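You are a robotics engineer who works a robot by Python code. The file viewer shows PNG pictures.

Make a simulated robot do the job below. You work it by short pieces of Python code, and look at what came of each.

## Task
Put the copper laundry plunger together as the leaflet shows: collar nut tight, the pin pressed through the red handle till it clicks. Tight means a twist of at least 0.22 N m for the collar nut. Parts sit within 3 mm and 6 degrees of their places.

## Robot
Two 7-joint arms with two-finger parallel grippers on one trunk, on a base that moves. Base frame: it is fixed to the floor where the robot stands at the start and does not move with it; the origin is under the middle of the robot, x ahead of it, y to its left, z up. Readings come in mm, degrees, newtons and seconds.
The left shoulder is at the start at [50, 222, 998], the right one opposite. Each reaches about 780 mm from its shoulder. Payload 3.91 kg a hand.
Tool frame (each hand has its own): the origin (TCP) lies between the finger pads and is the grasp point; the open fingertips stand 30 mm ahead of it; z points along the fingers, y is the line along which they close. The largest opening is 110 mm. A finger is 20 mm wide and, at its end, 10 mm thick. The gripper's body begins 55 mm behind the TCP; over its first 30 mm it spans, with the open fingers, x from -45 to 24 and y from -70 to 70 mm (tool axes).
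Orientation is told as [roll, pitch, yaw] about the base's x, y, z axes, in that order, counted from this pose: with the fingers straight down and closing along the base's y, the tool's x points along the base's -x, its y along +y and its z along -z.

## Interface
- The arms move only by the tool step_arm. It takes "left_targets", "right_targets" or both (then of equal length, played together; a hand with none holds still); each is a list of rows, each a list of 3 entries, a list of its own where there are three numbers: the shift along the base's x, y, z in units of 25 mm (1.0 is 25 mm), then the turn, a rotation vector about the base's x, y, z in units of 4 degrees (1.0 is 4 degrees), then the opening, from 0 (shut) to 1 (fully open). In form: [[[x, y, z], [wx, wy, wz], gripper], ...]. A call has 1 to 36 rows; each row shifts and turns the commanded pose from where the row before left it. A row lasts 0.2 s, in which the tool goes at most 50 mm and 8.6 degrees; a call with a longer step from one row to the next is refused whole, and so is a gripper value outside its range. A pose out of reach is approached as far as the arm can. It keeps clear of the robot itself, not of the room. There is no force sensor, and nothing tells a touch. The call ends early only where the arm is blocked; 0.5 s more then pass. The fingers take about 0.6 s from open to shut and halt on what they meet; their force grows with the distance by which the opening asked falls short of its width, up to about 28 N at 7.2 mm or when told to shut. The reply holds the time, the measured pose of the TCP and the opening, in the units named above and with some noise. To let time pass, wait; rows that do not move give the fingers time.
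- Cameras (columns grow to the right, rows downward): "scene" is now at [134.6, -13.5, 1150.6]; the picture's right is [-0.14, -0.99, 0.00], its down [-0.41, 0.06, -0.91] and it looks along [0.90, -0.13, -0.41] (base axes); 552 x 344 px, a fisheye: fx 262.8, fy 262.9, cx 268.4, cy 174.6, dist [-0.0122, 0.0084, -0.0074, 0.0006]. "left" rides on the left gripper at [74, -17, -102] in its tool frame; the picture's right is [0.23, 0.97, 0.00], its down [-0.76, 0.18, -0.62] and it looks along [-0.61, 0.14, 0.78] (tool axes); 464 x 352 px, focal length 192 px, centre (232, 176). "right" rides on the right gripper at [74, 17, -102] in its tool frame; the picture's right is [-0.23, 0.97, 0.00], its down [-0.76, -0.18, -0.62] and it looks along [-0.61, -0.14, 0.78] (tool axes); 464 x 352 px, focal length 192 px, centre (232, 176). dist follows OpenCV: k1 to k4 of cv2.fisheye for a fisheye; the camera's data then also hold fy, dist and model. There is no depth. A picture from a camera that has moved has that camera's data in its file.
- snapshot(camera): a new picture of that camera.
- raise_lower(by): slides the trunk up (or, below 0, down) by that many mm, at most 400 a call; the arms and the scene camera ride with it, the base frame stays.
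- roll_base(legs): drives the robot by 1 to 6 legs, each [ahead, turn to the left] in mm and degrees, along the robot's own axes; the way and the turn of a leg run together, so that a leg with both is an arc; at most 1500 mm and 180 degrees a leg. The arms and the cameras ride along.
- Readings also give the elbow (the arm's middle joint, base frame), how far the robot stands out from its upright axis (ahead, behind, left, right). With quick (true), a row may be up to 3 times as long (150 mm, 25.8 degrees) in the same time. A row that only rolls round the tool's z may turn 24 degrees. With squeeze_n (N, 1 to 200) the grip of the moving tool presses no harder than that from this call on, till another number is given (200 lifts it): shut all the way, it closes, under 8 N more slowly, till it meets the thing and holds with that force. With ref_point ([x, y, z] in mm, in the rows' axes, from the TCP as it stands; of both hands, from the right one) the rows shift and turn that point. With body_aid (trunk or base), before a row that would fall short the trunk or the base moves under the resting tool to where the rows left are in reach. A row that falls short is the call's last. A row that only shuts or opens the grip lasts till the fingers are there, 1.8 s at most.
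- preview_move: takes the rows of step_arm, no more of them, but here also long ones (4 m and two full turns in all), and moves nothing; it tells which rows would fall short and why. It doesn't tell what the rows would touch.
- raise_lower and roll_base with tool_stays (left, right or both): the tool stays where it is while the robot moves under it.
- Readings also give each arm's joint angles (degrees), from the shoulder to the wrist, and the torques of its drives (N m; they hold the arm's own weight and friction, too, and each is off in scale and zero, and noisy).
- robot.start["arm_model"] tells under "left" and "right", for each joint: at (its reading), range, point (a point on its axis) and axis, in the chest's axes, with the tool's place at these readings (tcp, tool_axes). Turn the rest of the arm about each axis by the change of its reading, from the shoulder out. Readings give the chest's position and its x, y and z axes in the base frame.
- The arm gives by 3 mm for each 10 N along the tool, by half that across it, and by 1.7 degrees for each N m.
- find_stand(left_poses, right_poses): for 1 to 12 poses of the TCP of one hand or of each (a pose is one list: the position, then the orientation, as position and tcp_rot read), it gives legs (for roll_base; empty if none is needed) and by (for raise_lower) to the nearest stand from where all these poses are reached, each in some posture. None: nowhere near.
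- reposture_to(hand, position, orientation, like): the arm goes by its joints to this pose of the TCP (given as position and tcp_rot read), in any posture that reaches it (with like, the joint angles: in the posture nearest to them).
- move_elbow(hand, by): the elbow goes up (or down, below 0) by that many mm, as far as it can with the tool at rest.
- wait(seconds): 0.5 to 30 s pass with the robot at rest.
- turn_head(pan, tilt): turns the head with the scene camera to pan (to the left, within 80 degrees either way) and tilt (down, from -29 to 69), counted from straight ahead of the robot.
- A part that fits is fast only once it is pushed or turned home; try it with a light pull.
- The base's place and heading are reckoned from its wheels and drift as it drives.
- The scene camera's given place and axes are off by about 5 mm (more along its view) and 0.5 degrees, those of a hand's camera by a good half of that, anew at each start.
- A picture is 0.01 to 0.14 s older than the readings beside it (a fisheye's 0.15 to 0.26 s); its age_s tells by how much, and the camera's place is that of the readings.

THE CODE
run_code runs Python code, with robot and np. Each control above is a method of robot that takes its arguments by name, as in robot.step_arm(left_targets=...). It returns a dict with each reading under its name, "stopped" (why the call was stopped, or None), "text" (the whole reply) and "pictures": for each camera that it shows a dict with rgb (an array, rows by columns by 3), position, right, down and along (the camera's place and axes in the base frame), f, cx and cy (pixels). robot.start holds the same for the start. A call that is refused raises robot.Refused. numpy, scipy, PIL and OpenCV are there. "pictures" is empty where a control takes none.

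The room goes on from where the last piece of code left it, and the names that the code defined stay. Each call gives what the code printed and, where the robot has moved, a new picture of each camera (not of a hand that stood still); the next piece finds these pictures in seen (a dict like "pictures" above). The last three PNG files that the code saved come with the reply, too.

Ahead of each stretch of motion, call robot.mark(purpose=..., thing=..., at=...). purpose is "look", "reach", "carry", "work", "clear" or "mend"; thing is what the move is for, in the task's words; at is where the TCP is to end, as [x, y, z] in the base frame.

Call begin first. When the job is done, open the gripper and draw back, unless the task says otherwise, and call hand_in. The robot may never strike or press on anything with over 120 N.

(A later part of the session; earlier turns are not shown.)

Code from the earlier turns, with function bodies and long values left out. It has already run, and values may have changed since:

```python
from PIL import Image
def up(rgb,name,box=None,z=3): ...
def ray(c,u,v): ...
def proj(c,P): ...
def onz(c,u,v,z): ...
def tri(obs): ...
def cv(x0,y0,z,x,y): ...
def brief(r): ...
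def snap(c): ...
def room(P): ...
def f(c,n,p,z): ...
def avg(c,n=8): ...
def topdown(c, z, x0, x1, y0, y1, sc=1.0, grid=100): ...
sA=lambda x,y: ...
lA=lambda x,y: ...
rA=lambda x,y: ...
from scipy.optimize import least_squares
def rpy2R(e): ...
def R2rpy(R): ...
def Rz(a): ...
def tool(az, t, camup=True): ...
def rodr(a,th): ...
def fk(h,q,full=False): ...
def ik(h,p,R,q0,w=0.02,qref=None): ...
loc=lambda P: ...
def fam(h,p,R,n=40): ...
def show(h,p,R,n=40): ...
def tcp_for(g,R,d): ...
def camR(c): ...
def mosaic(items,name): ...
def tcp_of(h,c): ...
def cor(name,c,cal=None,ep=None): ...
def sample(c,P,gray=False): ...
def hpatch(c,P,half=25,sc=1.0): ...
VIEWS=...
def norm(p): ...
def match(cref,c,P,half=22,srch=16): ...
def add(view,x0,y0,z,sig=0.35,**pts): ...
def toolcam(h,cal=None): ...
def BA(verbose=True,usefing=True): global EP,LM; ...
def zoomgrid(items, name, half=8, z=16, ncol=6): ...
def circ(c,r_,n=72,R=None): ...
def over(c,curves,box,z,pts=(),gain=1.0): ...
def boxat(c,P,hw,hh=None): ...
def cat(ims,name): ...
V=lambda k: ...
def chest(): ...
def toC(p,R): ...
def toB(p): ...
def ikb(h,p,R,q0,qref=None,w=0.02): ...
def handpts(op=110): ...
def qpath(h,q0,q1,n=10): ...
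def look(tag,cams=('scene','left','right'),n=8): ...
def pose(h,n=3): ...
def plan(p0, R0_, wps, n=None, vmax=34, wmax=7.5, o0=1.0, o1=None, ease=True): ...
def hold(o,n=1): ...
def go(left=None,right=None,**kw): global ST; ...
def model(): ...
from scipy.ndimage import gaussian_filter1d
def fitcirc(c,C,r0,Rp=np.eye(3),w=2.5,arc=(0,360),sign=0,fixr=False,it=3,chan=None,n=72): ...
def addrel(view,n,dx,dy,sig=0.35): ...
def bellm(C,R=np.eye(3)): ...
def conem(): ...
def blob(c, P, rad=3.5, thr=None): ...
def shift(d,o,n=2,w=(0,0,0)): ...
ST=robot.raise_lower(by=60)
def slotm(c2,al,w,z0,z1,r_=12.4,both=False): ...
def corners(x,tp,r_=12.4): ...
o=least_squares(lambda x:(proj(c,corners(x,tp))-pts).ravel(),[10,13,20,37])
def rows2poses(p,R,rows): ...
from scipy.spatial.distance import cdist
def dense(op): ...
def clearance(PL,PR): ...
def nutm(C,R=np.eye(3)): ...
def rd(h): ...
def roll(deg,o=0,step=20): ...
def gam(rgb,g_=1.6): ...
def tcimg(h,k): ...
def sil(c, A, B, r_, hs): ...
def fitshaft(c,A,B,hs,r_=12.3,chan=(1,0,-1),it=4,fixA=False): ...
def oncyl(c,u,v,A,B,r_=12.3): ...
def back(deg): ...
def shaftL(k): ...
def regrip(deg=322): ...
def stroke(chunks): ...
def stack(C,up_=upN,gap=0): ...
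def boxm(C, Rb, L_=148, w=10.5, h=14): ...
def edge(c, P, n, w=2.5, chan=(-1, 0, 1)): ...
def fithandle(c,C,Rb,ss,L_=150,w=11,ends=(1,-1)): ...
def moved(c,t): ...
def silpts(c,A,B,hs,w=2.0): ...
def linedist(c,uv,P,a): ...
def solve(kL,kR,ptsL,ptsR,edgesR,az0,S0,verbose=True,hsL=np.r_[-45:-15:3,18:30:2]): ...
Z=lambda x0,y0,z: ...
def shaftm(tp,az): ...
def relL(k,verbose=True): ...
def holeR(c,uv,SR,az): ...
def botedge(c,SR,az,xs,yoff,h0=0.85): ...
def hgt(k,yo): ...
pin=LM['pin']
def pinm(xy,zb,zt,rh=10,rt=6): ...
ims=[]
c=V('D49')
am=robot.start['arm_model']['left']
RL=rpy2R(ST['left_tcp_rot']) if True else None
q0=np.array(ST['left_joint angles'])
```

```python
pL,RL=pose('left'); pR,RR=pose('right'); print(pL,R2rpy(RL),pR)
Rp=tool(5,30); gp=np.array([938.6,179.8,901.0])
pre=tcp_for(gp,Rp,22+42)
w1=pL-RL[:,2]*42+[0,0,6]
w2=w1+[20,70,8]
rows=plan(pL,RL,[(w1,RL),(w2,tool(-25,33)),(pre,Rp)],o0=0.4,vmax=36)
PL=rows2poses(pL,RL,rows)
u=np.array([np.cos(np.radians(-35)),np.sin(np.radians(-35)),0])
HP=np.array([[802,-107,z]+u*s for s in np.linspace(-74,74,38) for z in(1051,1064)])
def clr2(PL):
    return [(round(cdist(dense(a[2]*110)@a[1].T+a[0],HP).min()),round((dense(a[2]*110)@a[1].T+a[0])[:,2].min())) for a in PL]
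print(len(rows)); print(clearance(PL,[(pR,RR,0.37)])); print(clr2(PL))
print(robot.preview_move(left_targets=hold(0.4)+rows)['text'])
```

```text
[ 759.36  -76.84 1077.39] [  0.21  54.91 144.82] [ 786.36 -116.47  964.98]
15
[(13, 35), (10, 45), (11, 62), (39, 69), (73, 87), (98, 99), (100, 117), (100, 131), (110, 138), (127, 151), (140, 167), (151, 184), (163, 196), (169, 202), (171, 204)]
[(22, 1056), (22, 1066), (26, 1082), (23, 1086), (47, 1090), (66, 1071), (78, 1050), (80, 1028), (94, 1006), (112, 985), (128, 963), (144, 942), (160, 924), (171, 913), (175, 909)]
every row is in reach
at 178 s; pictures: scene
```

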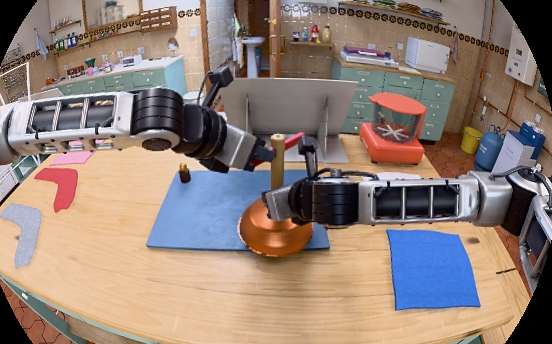

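```python
rows=plan(pL,RL,[(w1,RL),(w2,tool(-25,33)),(pre,Rp)],o0=0.26,vmax=36)
for i,r in enumerate(rows): r[2]=float(0.26+(0.42-0.26)*np.clip((i-3)/5,0,1))
robot.mark(purpose='clear',thing='red handle',at=w1.round(1).tolist())
go(left=hold(0.26,1))
robot.mark(purpose='reach',thing='pin',at=tcp_for(gp,Rp,22).round(1).tolist())
go(left=rows)
look('50')
c=V('L50')
over(c,pinm(LM['pin'][:2],888,907),boxat(c,[*LM['pin'][:2],885],45),9,gain=1.3).save('/tmp/a.png')
print(pose('left'))
```

```text
stopped None | t 178.7 | base [267.9, -179.5, 7.0]
left [760.2, -77.7, 1078.2] [0.0, 54.9, 144.7] 27.9 [107.8, 42.1, -106.8, 114.8, 59.8, -35.9, -128.7]
right [788.1, -116.4, 966.4] [0.1, 55.7, -145.6] 40.4 [82.7, 28.4, -99.3, 107.0, 25.2, -53.7, -103.5]
elbows [488.3, 259.3, 1232.6] [621.4, -487.8, 1130.1] tq [10.22, -0.23, 6.5, -0.81, -0.38, 0.42, 0.06] [10.62, 0.09, 4.89, 0.0, -0.09, 0.21, 0.17]
stopped None | t 182.1 | base [267.8, -179.5, 7.0]
left [884.4, 173.0, 932.4] [-0.4, 59.8, -175.3] 46.2 [80.9, 46.3, -103.0, 81.2, 21.2, -32.5, -99.8]
right [788.1, -116.4, 966.4] [0.0, 55.7, -145.7] 40.4 [82.4, 28.3, -99.4, 106.8, 24.8, -53.6, -103.4]
elbows [477.4, 271.5, 1129.1] [624.4, -485.6, 1127.2] tq [13.28, 1.19, 6.06, 0.39, -0.35, 0.17, -0.03] [10.61, 0.09, 4.59, 0.06, 0.03, 0.01, 0.18]
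(array([882.71, 172.48, 931.08]), array([[ 0.5 ,  0.09,  0.86],
       [ 0.04, -1.  ,  0.08],
       [ 0.86, -0.  , -0.5 ]]))
at 182 s; pictures: scene, left, a.png
```

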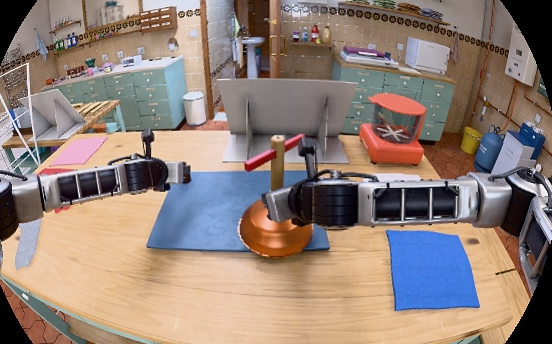

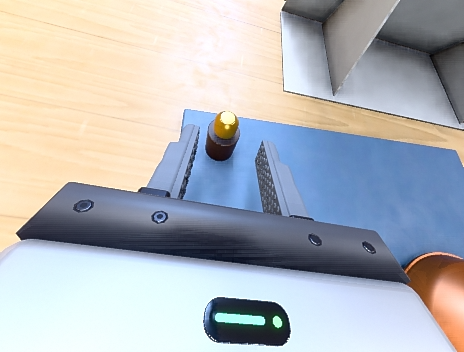

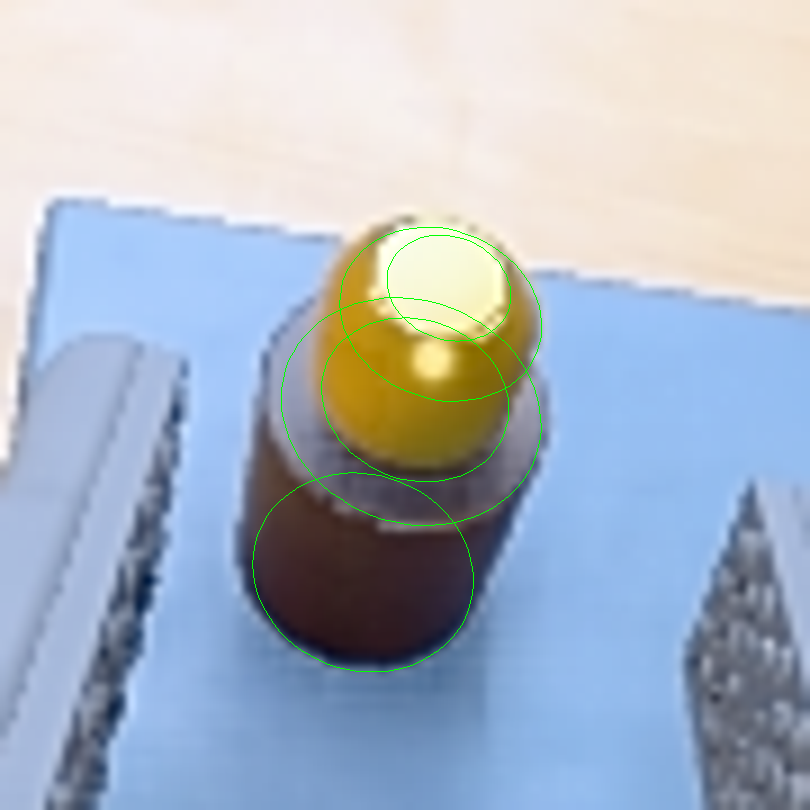

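```python
c=V('L50'); b=boxat(c,[*LM['pin'][:2],885],36)
over(c,[],b,12,gain=1.0).save('/tmp/a.png')
for nm,C,r0,arc in (('base',[939,180.5,849],15,(110,260)),('holdertop',[939,180.5,885],15,(60,300)),('headbot',[939,180.5,888],10,(120,250)),('top',[939,180.5,907],6.5,(0,360))):
    for fx in(False,True):
        print(nm,fx,fitcirc(c,C,r0,w=2.5,arc=arc,fixr=fx))
print(c['position'])
print([k for k in VIEWS])
```

```text
base False (array([940.78, 180.62, 849.  ]), np.float64(15.820368146750956), np.float64(0.09420234057033035))
base True (array([939.77, 180.58, 849.  ]), 15, np.float64(0.20454899230762458))
holdertop False (array([940.07, 180.6 , 885.  ]), np.float64(15.928268366637662), np.float64(0.2592504205942171))
holdertop True (array([939.08, 180.1 , 885.  ]), 15, np.float64(0.30719084504917604))
headbot False (array([940.23, 180.68, 888.  ]), np.float64(10.192636984797161), np.float64(0.14015037520337822))
headbot True (array([940.02, 180.7 , 888.  ]), 10, np.float64(0.1360867723917379))
top False (array([939.2 , 180.93, 907.  ]), np.float64(6.4487184182463135), np.float64(0.3100179085571664))
top True (array([939.17, 180.93, 907.  ]), 6.5, np.float64(0.29816913536593354))
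[ 832.07  181.99 1042.33]
['D6', 'L6', 'R6', 'D7', 'L7', 'R7', 'D8', 'L8', 'R8', 'D9', 'L9', 'R9', 'D10', 'L10', 'R10', 'L11', 'R11', 'R12', 'D13', 'L13', 'R13', 'L14', 'D14', 'L15', 'L16', 'D16', 'L17', 'D17', 'R17', 'D18', 'L18', 'R18', 'D19', 'L19', 'R19', 'D20', 'R20', 'D21', 'L21', 'R21', 'L22', 'L23', 'R23', 'L24', 'R24', 'D24', 'L25', 'R25', 'D26', 'L26', 'R26', 'D27', 'L27', 'R27', 'L28', 'R28', 'D29', 'L29', 'R29', 'L30', 'R30', 'D31', 'L31', 'R31', 'L32', 'D33', 'L33', 'R33', 'L34', 'R34', 'D35', 'L35', 'R35', 'D36', 'L36', 'R36', 'L37', 'R37', 'D38', 'L38', 'R38', 'D39', 'L39', 'R39', 'D40', 'L40', 'R40', 'L41', 'L42', 'D43', 'L43', 'R43', 'L44', 'R44', 'L45', 'R45', 'D46', 'L46', 'R46', 'D47', 'L47', 'R47', 'L48', 'R48', 'D49', 'L49', 'R49', 'D50', 'L50', 'R50']
at 182 s; pictures: a.png
```

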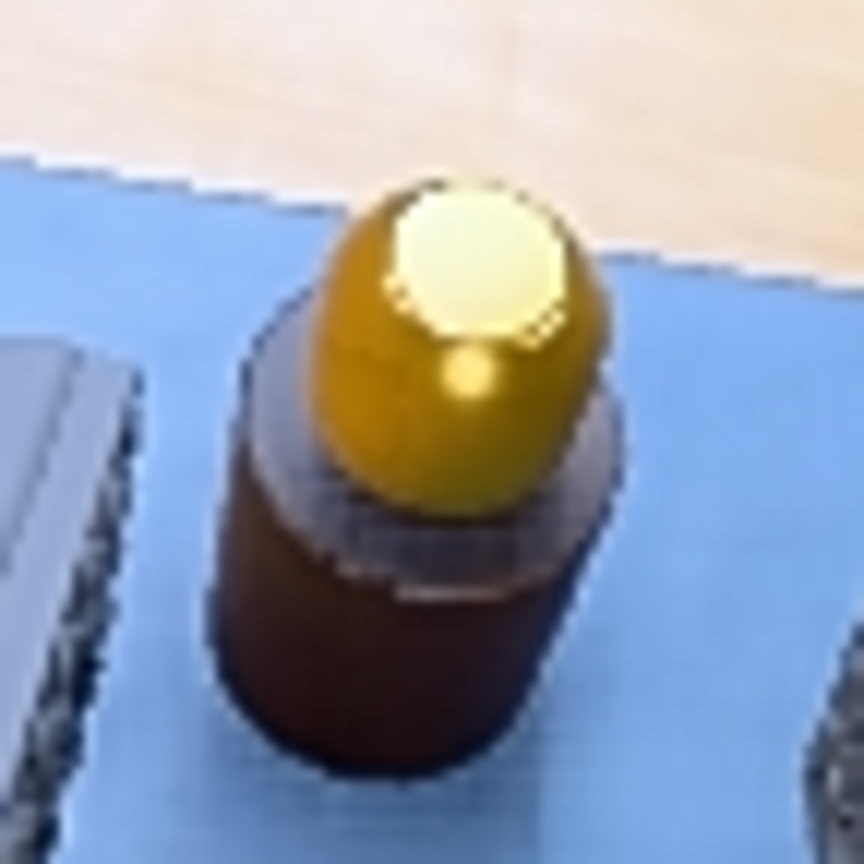

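```python
px=np.array([940.3,180.7])
ims=[]
for prof in ([(888,10.1),(894,10.1),(900,10.1),(906,6.4)],[(887.5,10.1),(897,10.3),(903,9),(906.5,6.3)]):
    ims.append(over(c,[circ([*px,z],r) for z,r in prof]+[circ([*px,885],16),circ([*px,849],16)],boxat(c,[*px,893],24),14))
cat(ims).save('/tmp/a.png') if True else None
# earlier views of the pin
o=[]
for k in VIEWS:
    cc=V(k); P=np.array([*px,897]); d=P-np.array(cc['position'])
    if d@np.array(cc['along'])>0:
        u,v=proj(cc,P)
        if 5<u<cc['rgb'].shape[1]-5 and 5<v<cc['rgb'].shape[0]-5: o.append((round(np.linalg.norm(d)/cc['f'],2),k,round(np.degrees(np.arcsin(-d[2]/np.linalg.norm(d))))))
print(sorted(o)[:20])
```

```text
Traceback (most recent call last):
  File "code95", line 5, in <module>
    cat(ims).save('/tmp/a.png') if True else None
    ~~~^^^^^
TypeError: cat() missing 1 required positional argument: 'name'
at 182 s; pictures: none, as the robot has not moved
```

```python
cat(ims,'/tmp/a.png')
o=[]
for k in VIEWS:
    cc=V(k); P=np.array([*px,897]); d=P-np.array(cc['position'])
    if d@np.array(cc['along'])>0:
        u,v=proj(cc,P)
        if 5<u<cc['rgb'].shape[1]-5 and 5<v<cc['rgb'].shape[0]-5: o.append((round(float(np.linalg.norm(d)/cc['f']),2),k,round(np.degrees(np.arcsin(-d[2]/np.linalg.norm(d))))))
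print(sorted(o)[:20])
```

```text
[(0.94, 'L50', 53), (1.44, 'L10', 34), (1.45, 'L11', 34), (1.87, 'L9', 39), (2.2, 'L18', 38), (2.21, 'R36', 26), (2.21, 'R37', 27), (2.21, 'R39', 26), (2.21, 'R40', 26), (2.21, 'R43', 26), (2.21, 'R44', 26), (2.21, 'R45', 26), (2.21, 'R46', 26), (2.21, 'R47', 26), (2.21, 'R48', 26), (2.21, 'R49', 26), (2.21, 'R50', 26), (2.22, 'R23', 27), (2.22, 'R24', 27), (2.22, 'R30', 28)]
at 182 s; pictures: a.png
```

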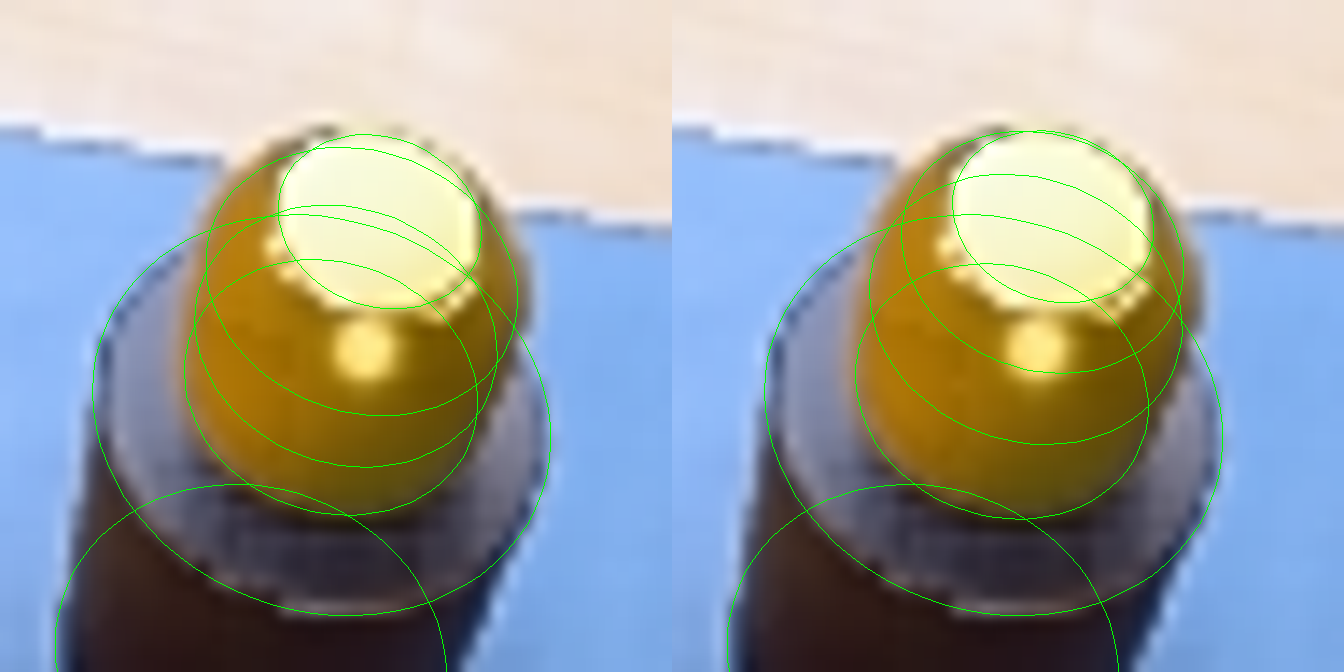

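```python
ims=[]
prof=[(889,11),(901,11),(906,6.8)]
for k in('L10','L11','L50'):
    cc=V(k); hw=16 if k!='L50' else 24; z=14 if k=='L50' else 21
    ims.append(over(cc,[circ([*px,z_],r) for z_,r in prof]+[circ([*px,885],16),circ([*px,849],16)],boxat(cc,[*px,888],hw),z))
cat(ims,'/tmp/a.png')
cat([over(V(k),[],boxat(V(k),[*px,888],16),21) for k in('L10','L11')],'/tmp/b.png')
```

```text
at 182 s; pictures: b.png
```

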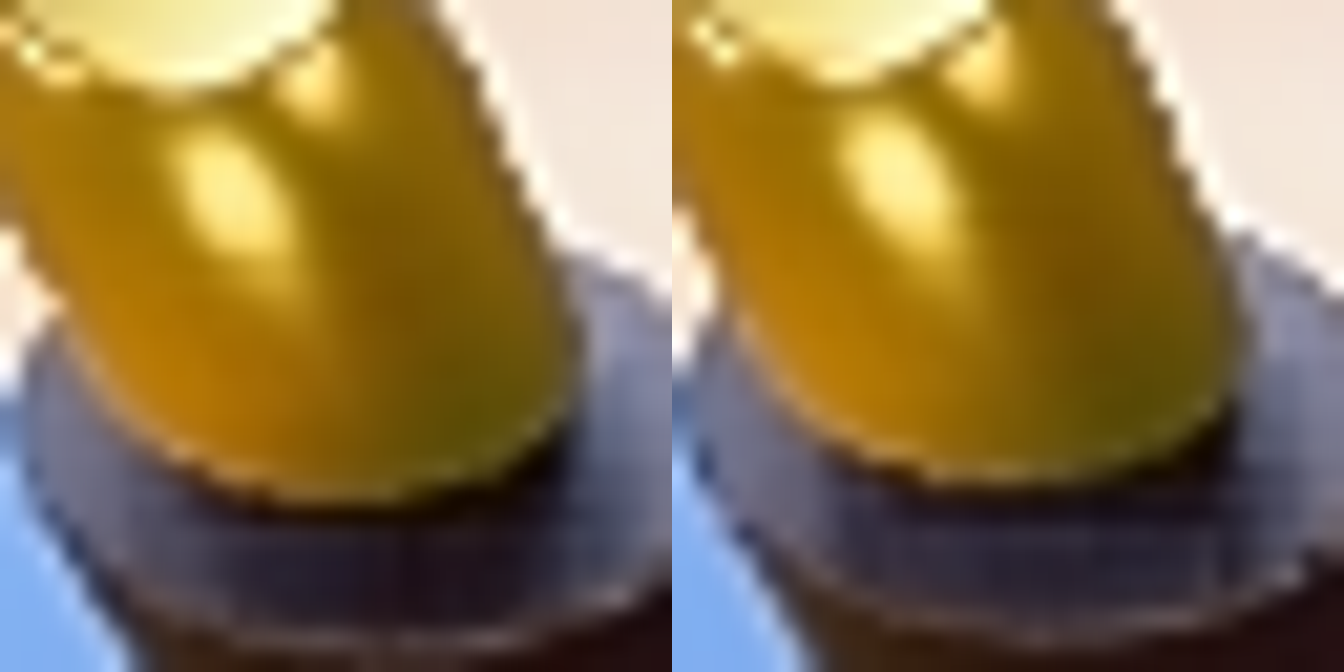

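```python
ims=[]
for k in('L10','L11'):
    cc=V(k); print(cc['position'],proj(cc,[*px,888]))
    ims.append(over(cc,[circ([*px,z_],r) for z_,r in prof]+[circ([*px,885],16),circ([*px,849],16)],boxat(cc,[*px,888],36),9))
cat(ims,'/tmp/c.png')
```

```text
[ 740.62   67.06 1052.92] [89.26 43.79]
[ 739.95   66.07 1053.32] [91.03 43.29]
at 182 s; pictures: c.png
```

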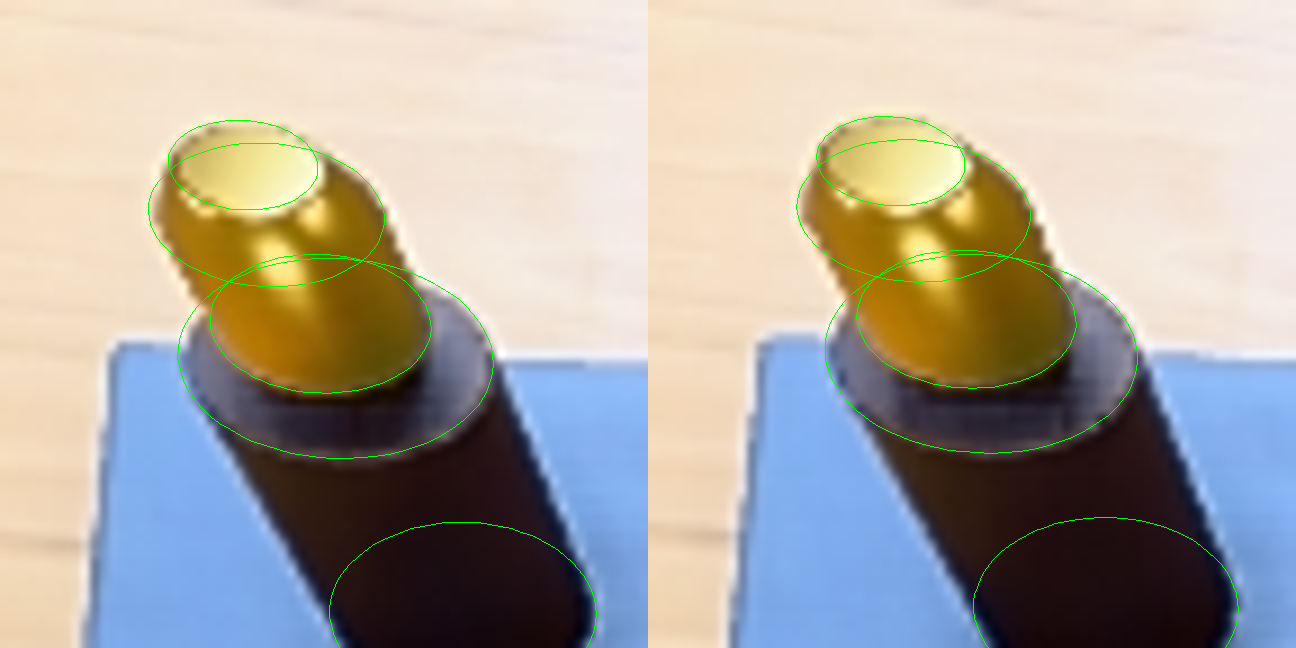

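```python
pL,RL=pose('left',6)
Rp=tool(5,22); hv=np.array([np.cos(np.radians(5)),np.sin(np.radians(5)),0])
tg=np.array([*px,910.5])-hv*20
rows=plan(pL,RL,[(tg,Rp)],n=6,o0=0.42,o1=0.34)
robot.mark(purpose='reach',thing='pin',at=tg.round(1).tolist())
go(left=rows)
look('51',cams=('scene','left'))
c=V('L51'); p1,R1=tcp_of('left',VIEWS['L51'][1]); print(tg,p1,R2rpy(R1))
over(c,[circ([*px,z_],r) for z_,r in prof]+[circ([*px,885],16),circ([*px,849],16)],boxat(c,[*px,890],45),9).save('/tmp/a.png')
```

```text
stopped None | t 183.6 | base [267.8, -179.5, 7.0]
left [920.6, 180.5, 912.6] [-0.1, 68.2, -175.1] 37.4 [70.3, 40.1, -93.2, 67.4, 0.0, -25.5, -88.3]
right [788.1, -116.4, 966.4] [0.0, 55.7, -145.7] 40.4 [82.4, 28.3, -99.4, 106.8, 24.8, -53.6, -103.4]
elbows [489.6, 246.2, 1086.9] [624.4, -485.6, 1127.2] tq [13.15, 1.65, 6.28, 1.13, -0.44, -0.07, 0.04] [10.08, 0.73, 4.56, 0.22, -0.13, 0.24, 0.2]
[920.38 178.96 910.5 ] [921.1  179.91 911.94] [  -0.24   68.3  -175.11]
at 184 s; pictures: scene, left, a.png
```

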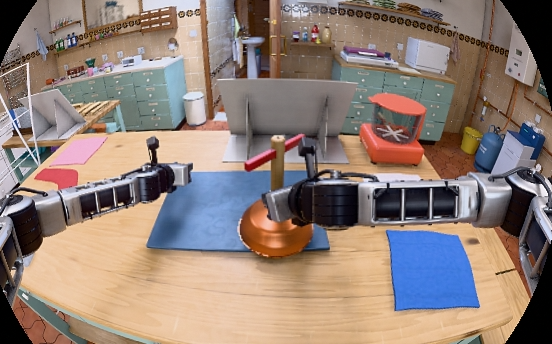

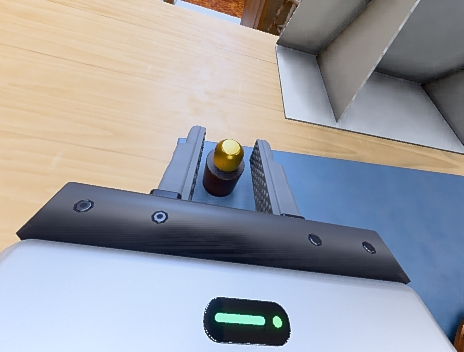

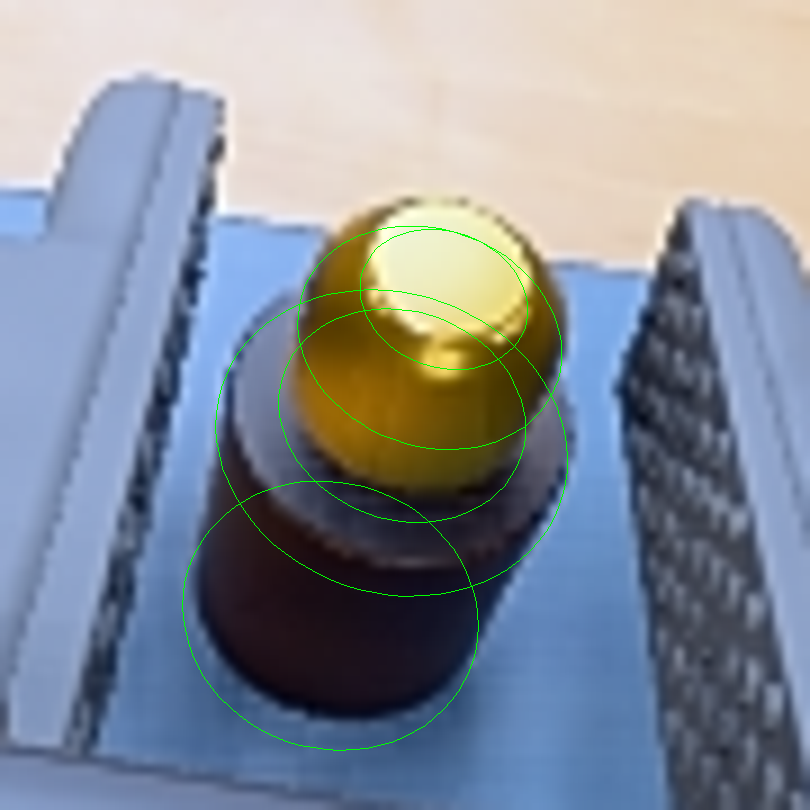

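```python
def fitmodel(c,parts,x0=np.zeros(3),fixz=None,w=3.0,it=4,verbose=False):
    # parts: list of (centre, r, arc); fits a 3D shift of all circles to the strongest edges
    x=np.array(x0,float)
    for k in range(it):
        obs=[]
        for C,r,arc in parts:
            a=np.radians(np.linspace(arc[0],arc[1],40)); d=np.arange(-w,w+1e-6,0.1); U=np.stack([np.cos(a),np.sin(a),0*a],1)
            Pp=np.array(C,float)+x+U[:,None,:]*(r+d)[None,:,None]
            I=gaussian_filter1d(sample(c,Pp),2,axis=1); m=np.nan_to_num(np.linalg.norm(np.gradient(I,axis=1),axis=2)); j=m.argmax(1); ok=(j>1)&(j<len(d)-2)
            E=Pp[np.arange(len(a)),j][ok]; o_=np.array(c['position']); obs.append((np.array(C,float),r,(E-o_)))
        def res(y):
            y=np.array([y[0],y[1],y[2] if fixz is None else fixz]); o=[]
            for C,r,Dv in obs:
                Q=o_+Dv*((C[2]+y[2]-o_[2])/Dv[:,2])[:,None]; o.append(np.hypot(*(Q[:,:2]-C[:2]-y[:2]).T)-r)
            return np.concatenate(o)
        s=least_squares(res,x,loss='soft_l1',f_scale=0.2); x=s.x.copy()
        if fixz is not None: x[2]=fixz
        w=max(1.0,w*0.6)
    return x,np.sqrt(np.mean(s.fun**2))
parts=[([*px,849],16,(110,250)),([*px,885],16,(70,290)),([*px,889],11,(120,240)),([*px,901],11,(60,100)),([*px,901],11,(270,310)),([*px,906],6.6,(-60,60))]
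for k in('L50','L51'):
    c=V(k); x0=[0,0,0] if k=='L50' else [2.7,-0.6,0]
    pt,Rt=tcp_of('left',VIEWS[k][1])
    for fz in(None,0,2):
        x,e=fitmodel(c,parts,x0,fixz=fz,w=1.8); d=np.array([*px,889])+x-pt
        print(k,fz,x,round(e,3),'head bottom from TCP: fwd %.1f left %.1f up %.1f'%(d@hv,d@np.cross([0,0,1],hv),d[2]))
```

```text
L50 None [ 2.24 -0.11 -3.35] 0.263 head bottom from TCP: fwd 60.3 left 2.9 up -45.4
L50 0 [ 0.   -0.05  0.  ] 0.411 head bottom from TCP: fwd 58.1 left 3.1 up -42.1
L50 2 [-0.98 -0.25  2.  ] 0.461 head bottom from TCP: fwd 57.1 left 3.0 up -40.1
L51 None [ 4.12 -0.26 -1.58] 0.222 head bottom from TCP: fwd 23.3 left -1.5 up -24.5
L51 0 [ 3.06 -0.12  0.  ] 0.304 head bottom from TCP: fwd 22.2 left -1.3 up -22.9
L51 2 [ 2.02 -0.07  2.  ] 0.426 head bottom from TCP: fwd 21.2 left -1.1 up -20.9
at 184 s; pictures: none, as the robot has not moved
```

```python
lv=np.cross([0,0,1],hv)
d=hv*2.6-lv*1.2+np.array([0,0,-1.6])
robot.mark(purpose='reach',thing='pin',at=(p1+d).round(1).tolist())
rows=shift(d,0.29,2)+hold(0.25,1)+hold(0.0,1)
go(left=rows)
look('52',cams=('scene','left'))
c=V('L52'); p2,R2=tcp_of('left',VIEWS['L52'][1]); print(p2,R2rpy(R2))
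x,e=fitmodel(c,parts[:3]+parts[5:],[3,0,0],fixz=0,w=1.8); d=np.array([*px,889])+x-p2
print(x,round(e,3),'head bottom from TCP: fwd %.1f left %.1f up %.1f'%(d@hv,d@lv,d[2]))
q=px+x[:2]
over(c,[circ([*q,z_],r) for z_,r in prof]+[circ([*q,885],16),circ([*q,849],16)],boxat(c,[*q,890],45),9).save('/tmp/a.png')
```

```text
stopped None | t 185.0 | base [267.8, -179.5, 7.0]
left [923.7, 178.6, 910.6] [-0.1, 68.3, -175.1] 21.0 [70.1, 39.3, -93.0, 66.3, -0.3, -25.3, -88.1]
right [788.0, -116.5, 966.4] [0.1, 55.7, -145.6] 40.4 [82.4, 28.4, -99.4, 106.8, 24.8, -53.6, -103.4]
elbows [493.9, 246.4, 1085.6] [624.4, -485.6, 1127.2] tq [13.49, 0.71, 5.73, 1.59, -0.38, 0.04, 0.05] [10.51, 0.17, 4.79, -0.07, -0.01, 0.16, 0.16]
[922.59 177.67 909.88] [   0.18   68.37 -174.6 ]
[ 1.47 -1.4   0.  ] 0.462 head bottom from TCP: fwd 19.2 left -0.1 up -20.9
at 185 s; pictures: scene, left, a.png
```

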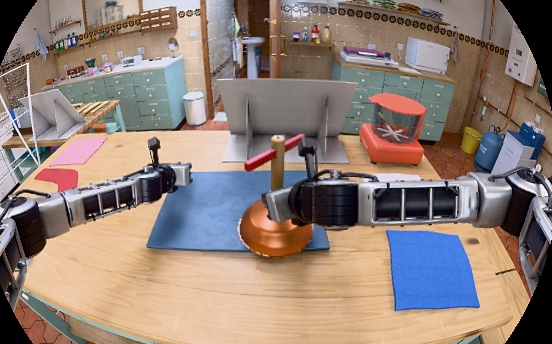

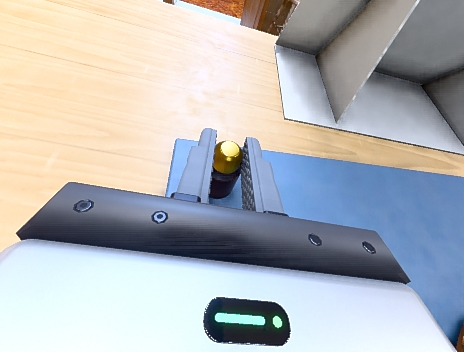

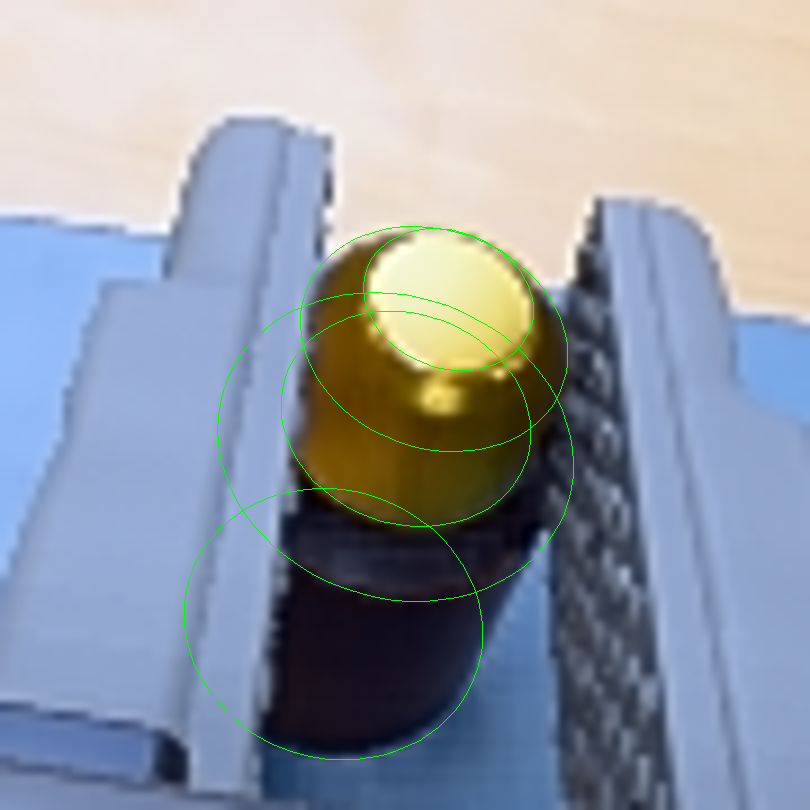

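```python
robot.mark(purpose='carry',thing='pin',at=[783,-96,1150])
rows=[[[0,0,dz/25],[0,0,0],0.0] for dz in (3,7,10,12,14,12,6)]
go(left=rows)
look('53',cams=('scene','left'))
c=V('L53'); p3,R3=tcp_of('left',VIEWS['L53'][1]); print(p3,R2rpy(R3))
inP=R2.T@(np.array([*q,889])-p2); axP=R2.T@np.array([0,0,1.0])
hb=p3+R3@inP; print(hb)
over(c,[circ([*q,885],16),circ([*q,849],16)],boxat(c,hb+[0,0,-15],45),9,gain=1.4).save('/tmp/a.png')
cd=V('D53'); over(cd,[],boxat(cd,hb+[0,0,-25],32),12,gain=1.2).save('/tmp/b.png')
```

```text
stopped None | t 186.8 | base [267.8, -179.5, 7.0]
left [924.4, 179.6, 974.1] [-0.1, 68.2, -175.1] 21.0 [80.3, 43.0, -98.3, 73.7, 13.1, -28.5, -96.1]
right [788.0, -116.5, 966.4] [0.0, 55.7, -145.6] 40.4 [82.4, 28.4, -99.4, 106.8, 24.8, -53.6, -103.4]
elbows [488.8, 260.2, 1126.8] [624.4, -485.6, 1127.2] tq [13.45, 0.14, 6.61, 0.57, -0.52, 0.01, 0.04] [10.44, 0.45, 4.9, 0.3, 0.05, 0.15, 0.14]
[923.35 179.13 972.92] [  -0.06   68.27 -174.99]
[942.49 180.74 952.01]
at 187 s; pictures: scene, left, a.png, b.png
```

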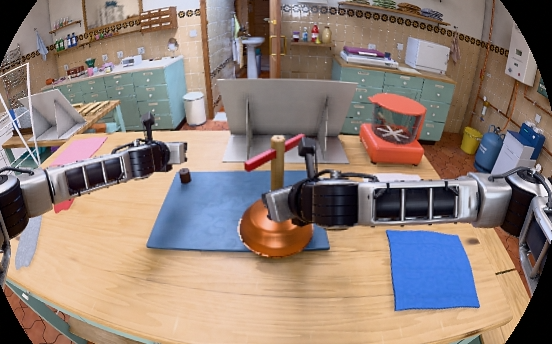

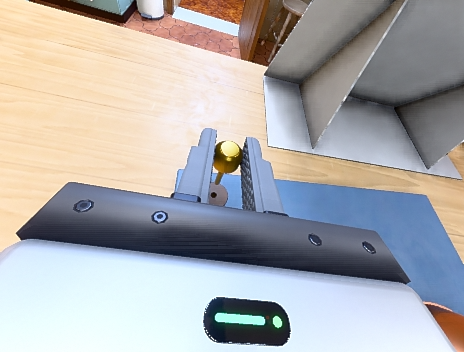

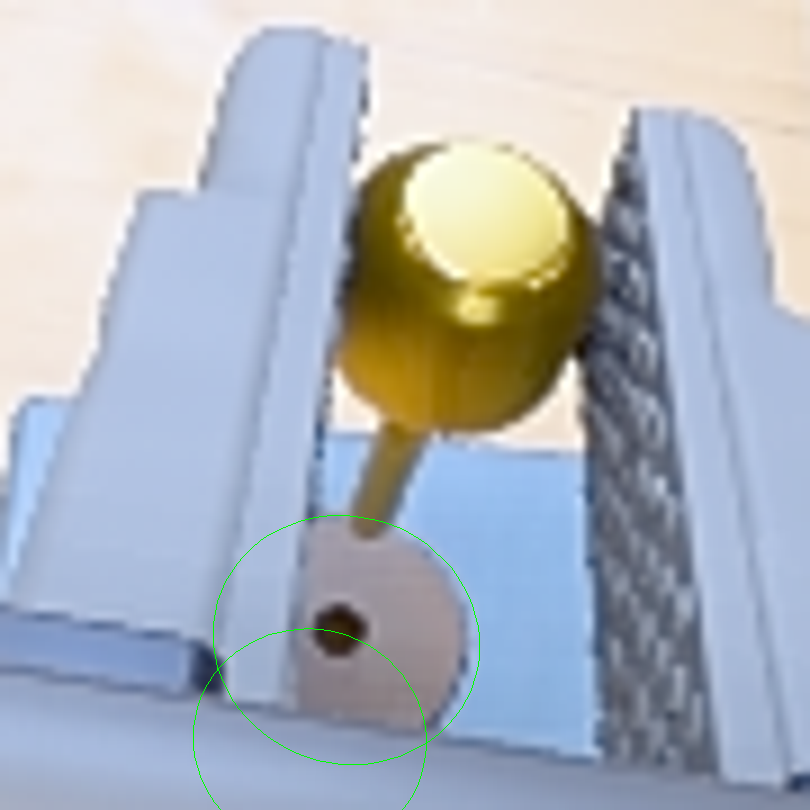

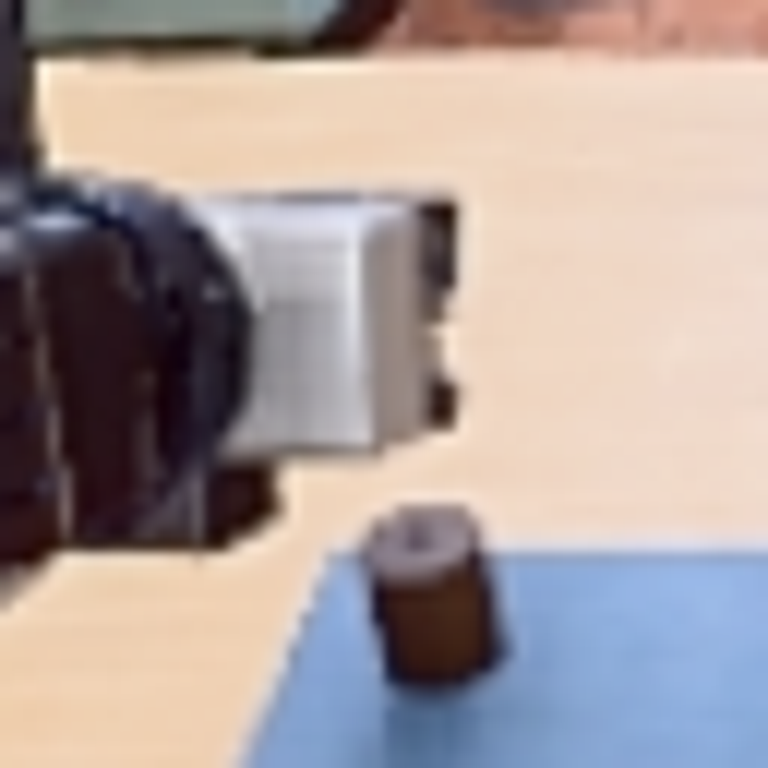

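```python
c=V('L53'); b=boxat(c,hb+[0,0,-15],45)
tipuv=np.array(b[:2])+np.array([367,526])/9
print(tipuv)
for L in(30,35,40,45): print(L,proj(c,hb+R3@axP*-L))
b2=boxat(c,hb+[0,0,-25],16)
cat([over(c,[],b2,22,gain=1.2),over(c,[circ(hb+[0,0,-40],2.5),circ(hb+[0,0,-20],2.5),circ(hb,11)],b2,22,gain=1.2)],'/tmp/a.png'); print(b2)
```

```text
[216.78 183.44]
30 [219.06 178.92]
35 [218.19 181.39]
40 [217.36 183.74]
45 [216.57 185.99]
(204, 160, 236, 192)
at 187 s; pictures: a.png
```

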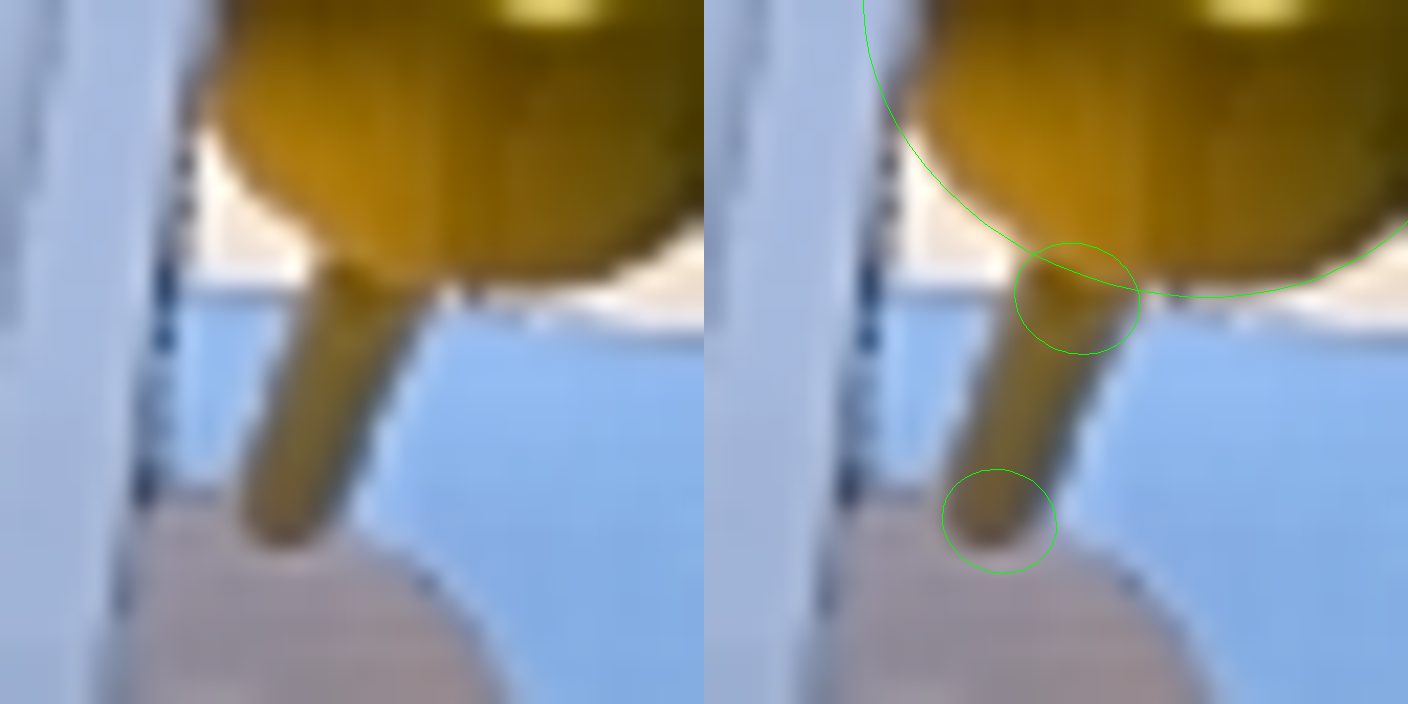

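```python
c=V('L49'); print(fitcirc(c,[801,-106,1085],3.0,w=2.0), c['position'])
cd=V('D53'); print(onz(cd,*proj(cd,LM['top2']),1085))
cat([over(V(k),[circ([802.3,-107.3,1085],12.3)],boxat(V(k),[802.3,-107.3,1075],24),14) for k in('D49','D53')],'/tmp/a.png')
inT=inP+axP*-39
p3,R3=pose('left',6)
Ri=Rz(-35)@R3
top=np.array([802.0,-107.0,1085.0])
tg=top+[0,0,12]-Ri@inT; print(tg,R2rpy(Ri))
wA=tg+[40,105,8]
rows=plan(p3,R3,[(wA,Rz(-24)@R3),(tg+[3,10,4],Rz(-34)@R3),(tg,Ri)],o0=0.0,vmax=34)
PL=rows2poses(p3,R3,rows); pR,RR=pose('right')
print(len(rows),clearance([(a,b,0.2) for a,b,_ in PL],[(pR,RR,0.37)])); print(clr2([(a,b,0.2) for a,b,_ in PL]))
print([tuple((a+b@inT).round()) for a,b,_ in PL])
print(robot.preview_move(left_targets=rows)['text'])
```

```text
(array([ 800.48, -106.6 , 1085.  ]), np.float64(2.920201598173096), np.float64(0.0884538744530266)) [ 735.44  -41.84 1192.43]
[ 803.62 -107.51 1085.  ]
[ 785.43  -97.42 1156.92] [ -0.06  68.27 150.01]
16 [(172, 203), (167, 197), (160, 187), (151, 173), (138, 157), (130, 140), (124, 125), (111, 113), (93, 107), (83, 107), (75, 103), (57, 78), (40, 60), (36, 55), (33, 53), (32, 52)]
[(181, 955), (171, 965), (154, 981), (136, 1002), (119, 1023), (105, 1045), (91, 1066), (79, 1087), (71, 1108), (76, 1129), (82, 1143), (80, 1142), (79, 1141), (77, 1140), (74, 1137), (73, 1135)]
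[(np.float64(941.0), np.float64(178.0), np.float64(916.0)), (np.float64(936.0), np.float64(168.0), np.float64(926.0)), (np.float64(927.0), np.float64(153.0), np.float64(943.0)), (np.float64(917.0), np.float64(133.0), np.float64(964.0)), (np.float64(906.0), np.float64(113.0), np.float64(985.0)), (np.float64(895.0), np.float64(94.0), np.float64(1006.0)), (np.float64(884.0), np.float64(74.0), np.float64(1027.0)), (np.float64(873.0), np.float64(54.0), np.float64(1048.0)), (np.float64(862.0), np.float64(34.0), np.float64(1070.0)), (np.float64(851.0), np.float64(15.0), np.float64(1091.0)), (np.float64(840.0), np.float64(-8.0), np.float64(1105.0)), (np.float64(828.0), np.float64(-37.0), np.float64(1103.0)), (np.float64(817.0), np.float64(-66.0), np.float64(1102.0)), (np.float64(808.0), np.float64(-89.0), np.float64(1101.0)), (np.float64(803.0), np.float64(-103.0), np.float64(1099.0)), (np.float64(802.0), np.float64(-107.0), np.float64(1097.0))]
every row is in reach
at 187 s; pictures: scene, a.png
```

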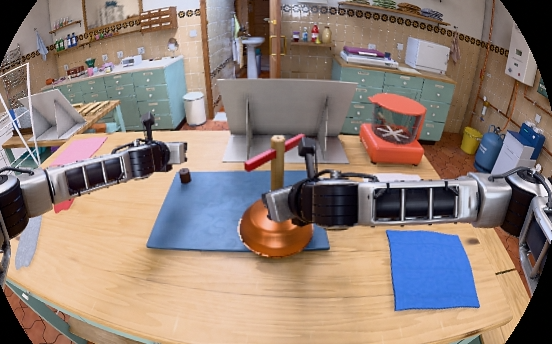

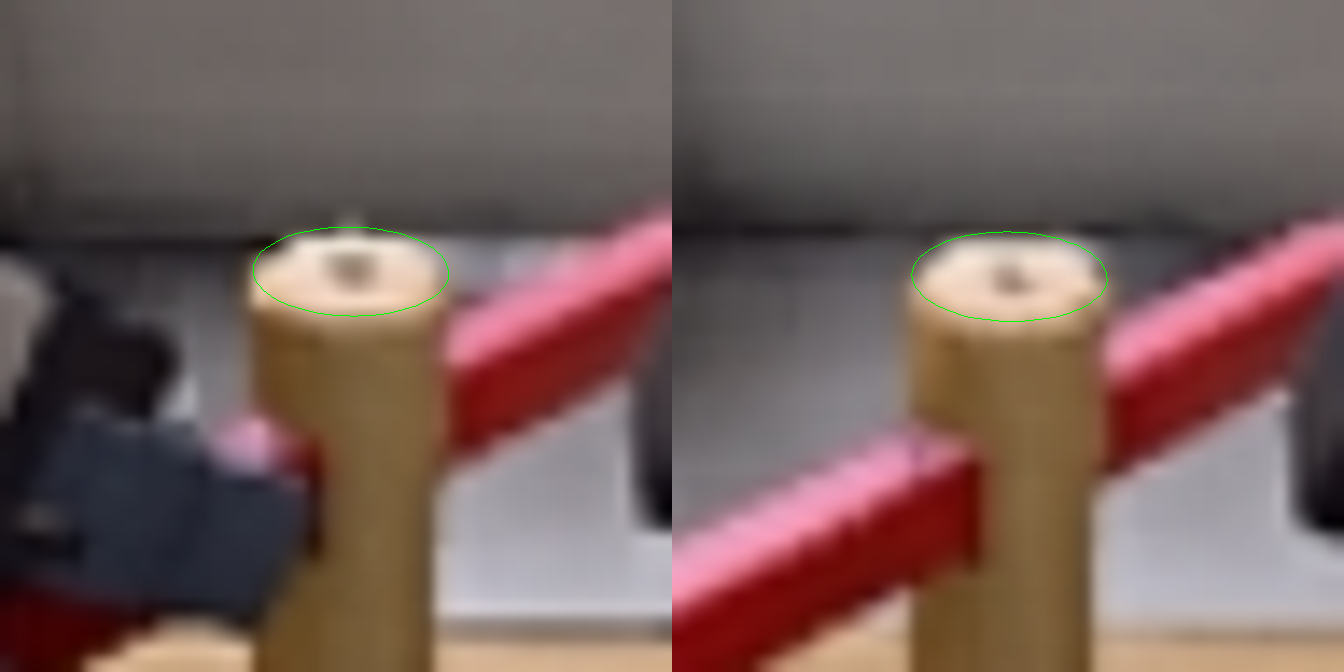

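```python
Ri=Rz(-40)@R3
top=np.array([801.5,-106.8,1085.0])
tg=top+[0,0,12]-Ri@inT
wA=tg+[38,105,6]
rows=plan(p3,R3,[(wA,Rz(-28)@R3),(tg+[3,10,3],Rz(-39)@R3),(tg,Ri)],o0=0.0,vmax=34)
print(clearance([(tg-[0,0,dz],Ri,0.2) for dz in(0,20,40,51,56)],[(pR,RR,0.37)]))
robot.mark(purpose='carry',thing='pin',at=tg.round(1).tolist())
go(left=rows)
look('54')
c=V('L54'); p4,R4=tcp_of('left',VIEWS['L54'][1]); print(tg,p4,R2rpy(R4))
tip=p4+R4@inT; print('tip',tip)
over(c,[],boxat(c,tip,36),12,gain=1.2).save('/tmp/a.png')
cd=V('D54'); over(cd,[],boxat(cd,tip,32),12,gain=1.2).save('/tmp/b.png')
```

```text
[(36, 52), (30, 33), (17, 15), (7, 11), (6, 11)]
stopped None | t 190.3 | base [267.8, -179.5, 7.0]
left [786.5, -97.9, 1159.5] [0.0, 68.5, 145.2] 21.0 [113.5, 39.7, -105.9, 111.4, 49.4, -29.4, -116.2]
right [788.0, -116.4, 966.3] [0.1, 55.8, -145.6] 40.0 [82.7, 28.4, -99.4, 107.0, 25.1, -53.7, -103.5]
elbows [488.1, 246.0, 1253.4] [621.2, -484.8, 1128.4] tq [11.45, -0.81, 6.63, -1.64, -0.37, 0.48, -0.02] [10.63, 0.59, 4.74, -0.03, 0.04, 0.22, 0.21]
[ 785.83  -95.82 1156.92] [ 785.89  -97.22 1158.34] [ -0.1   68.62 145.12]
tip [ 801.9  -108.37 1098.54]
at 190 s; pictures: scene, left, a.png, b.png
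```

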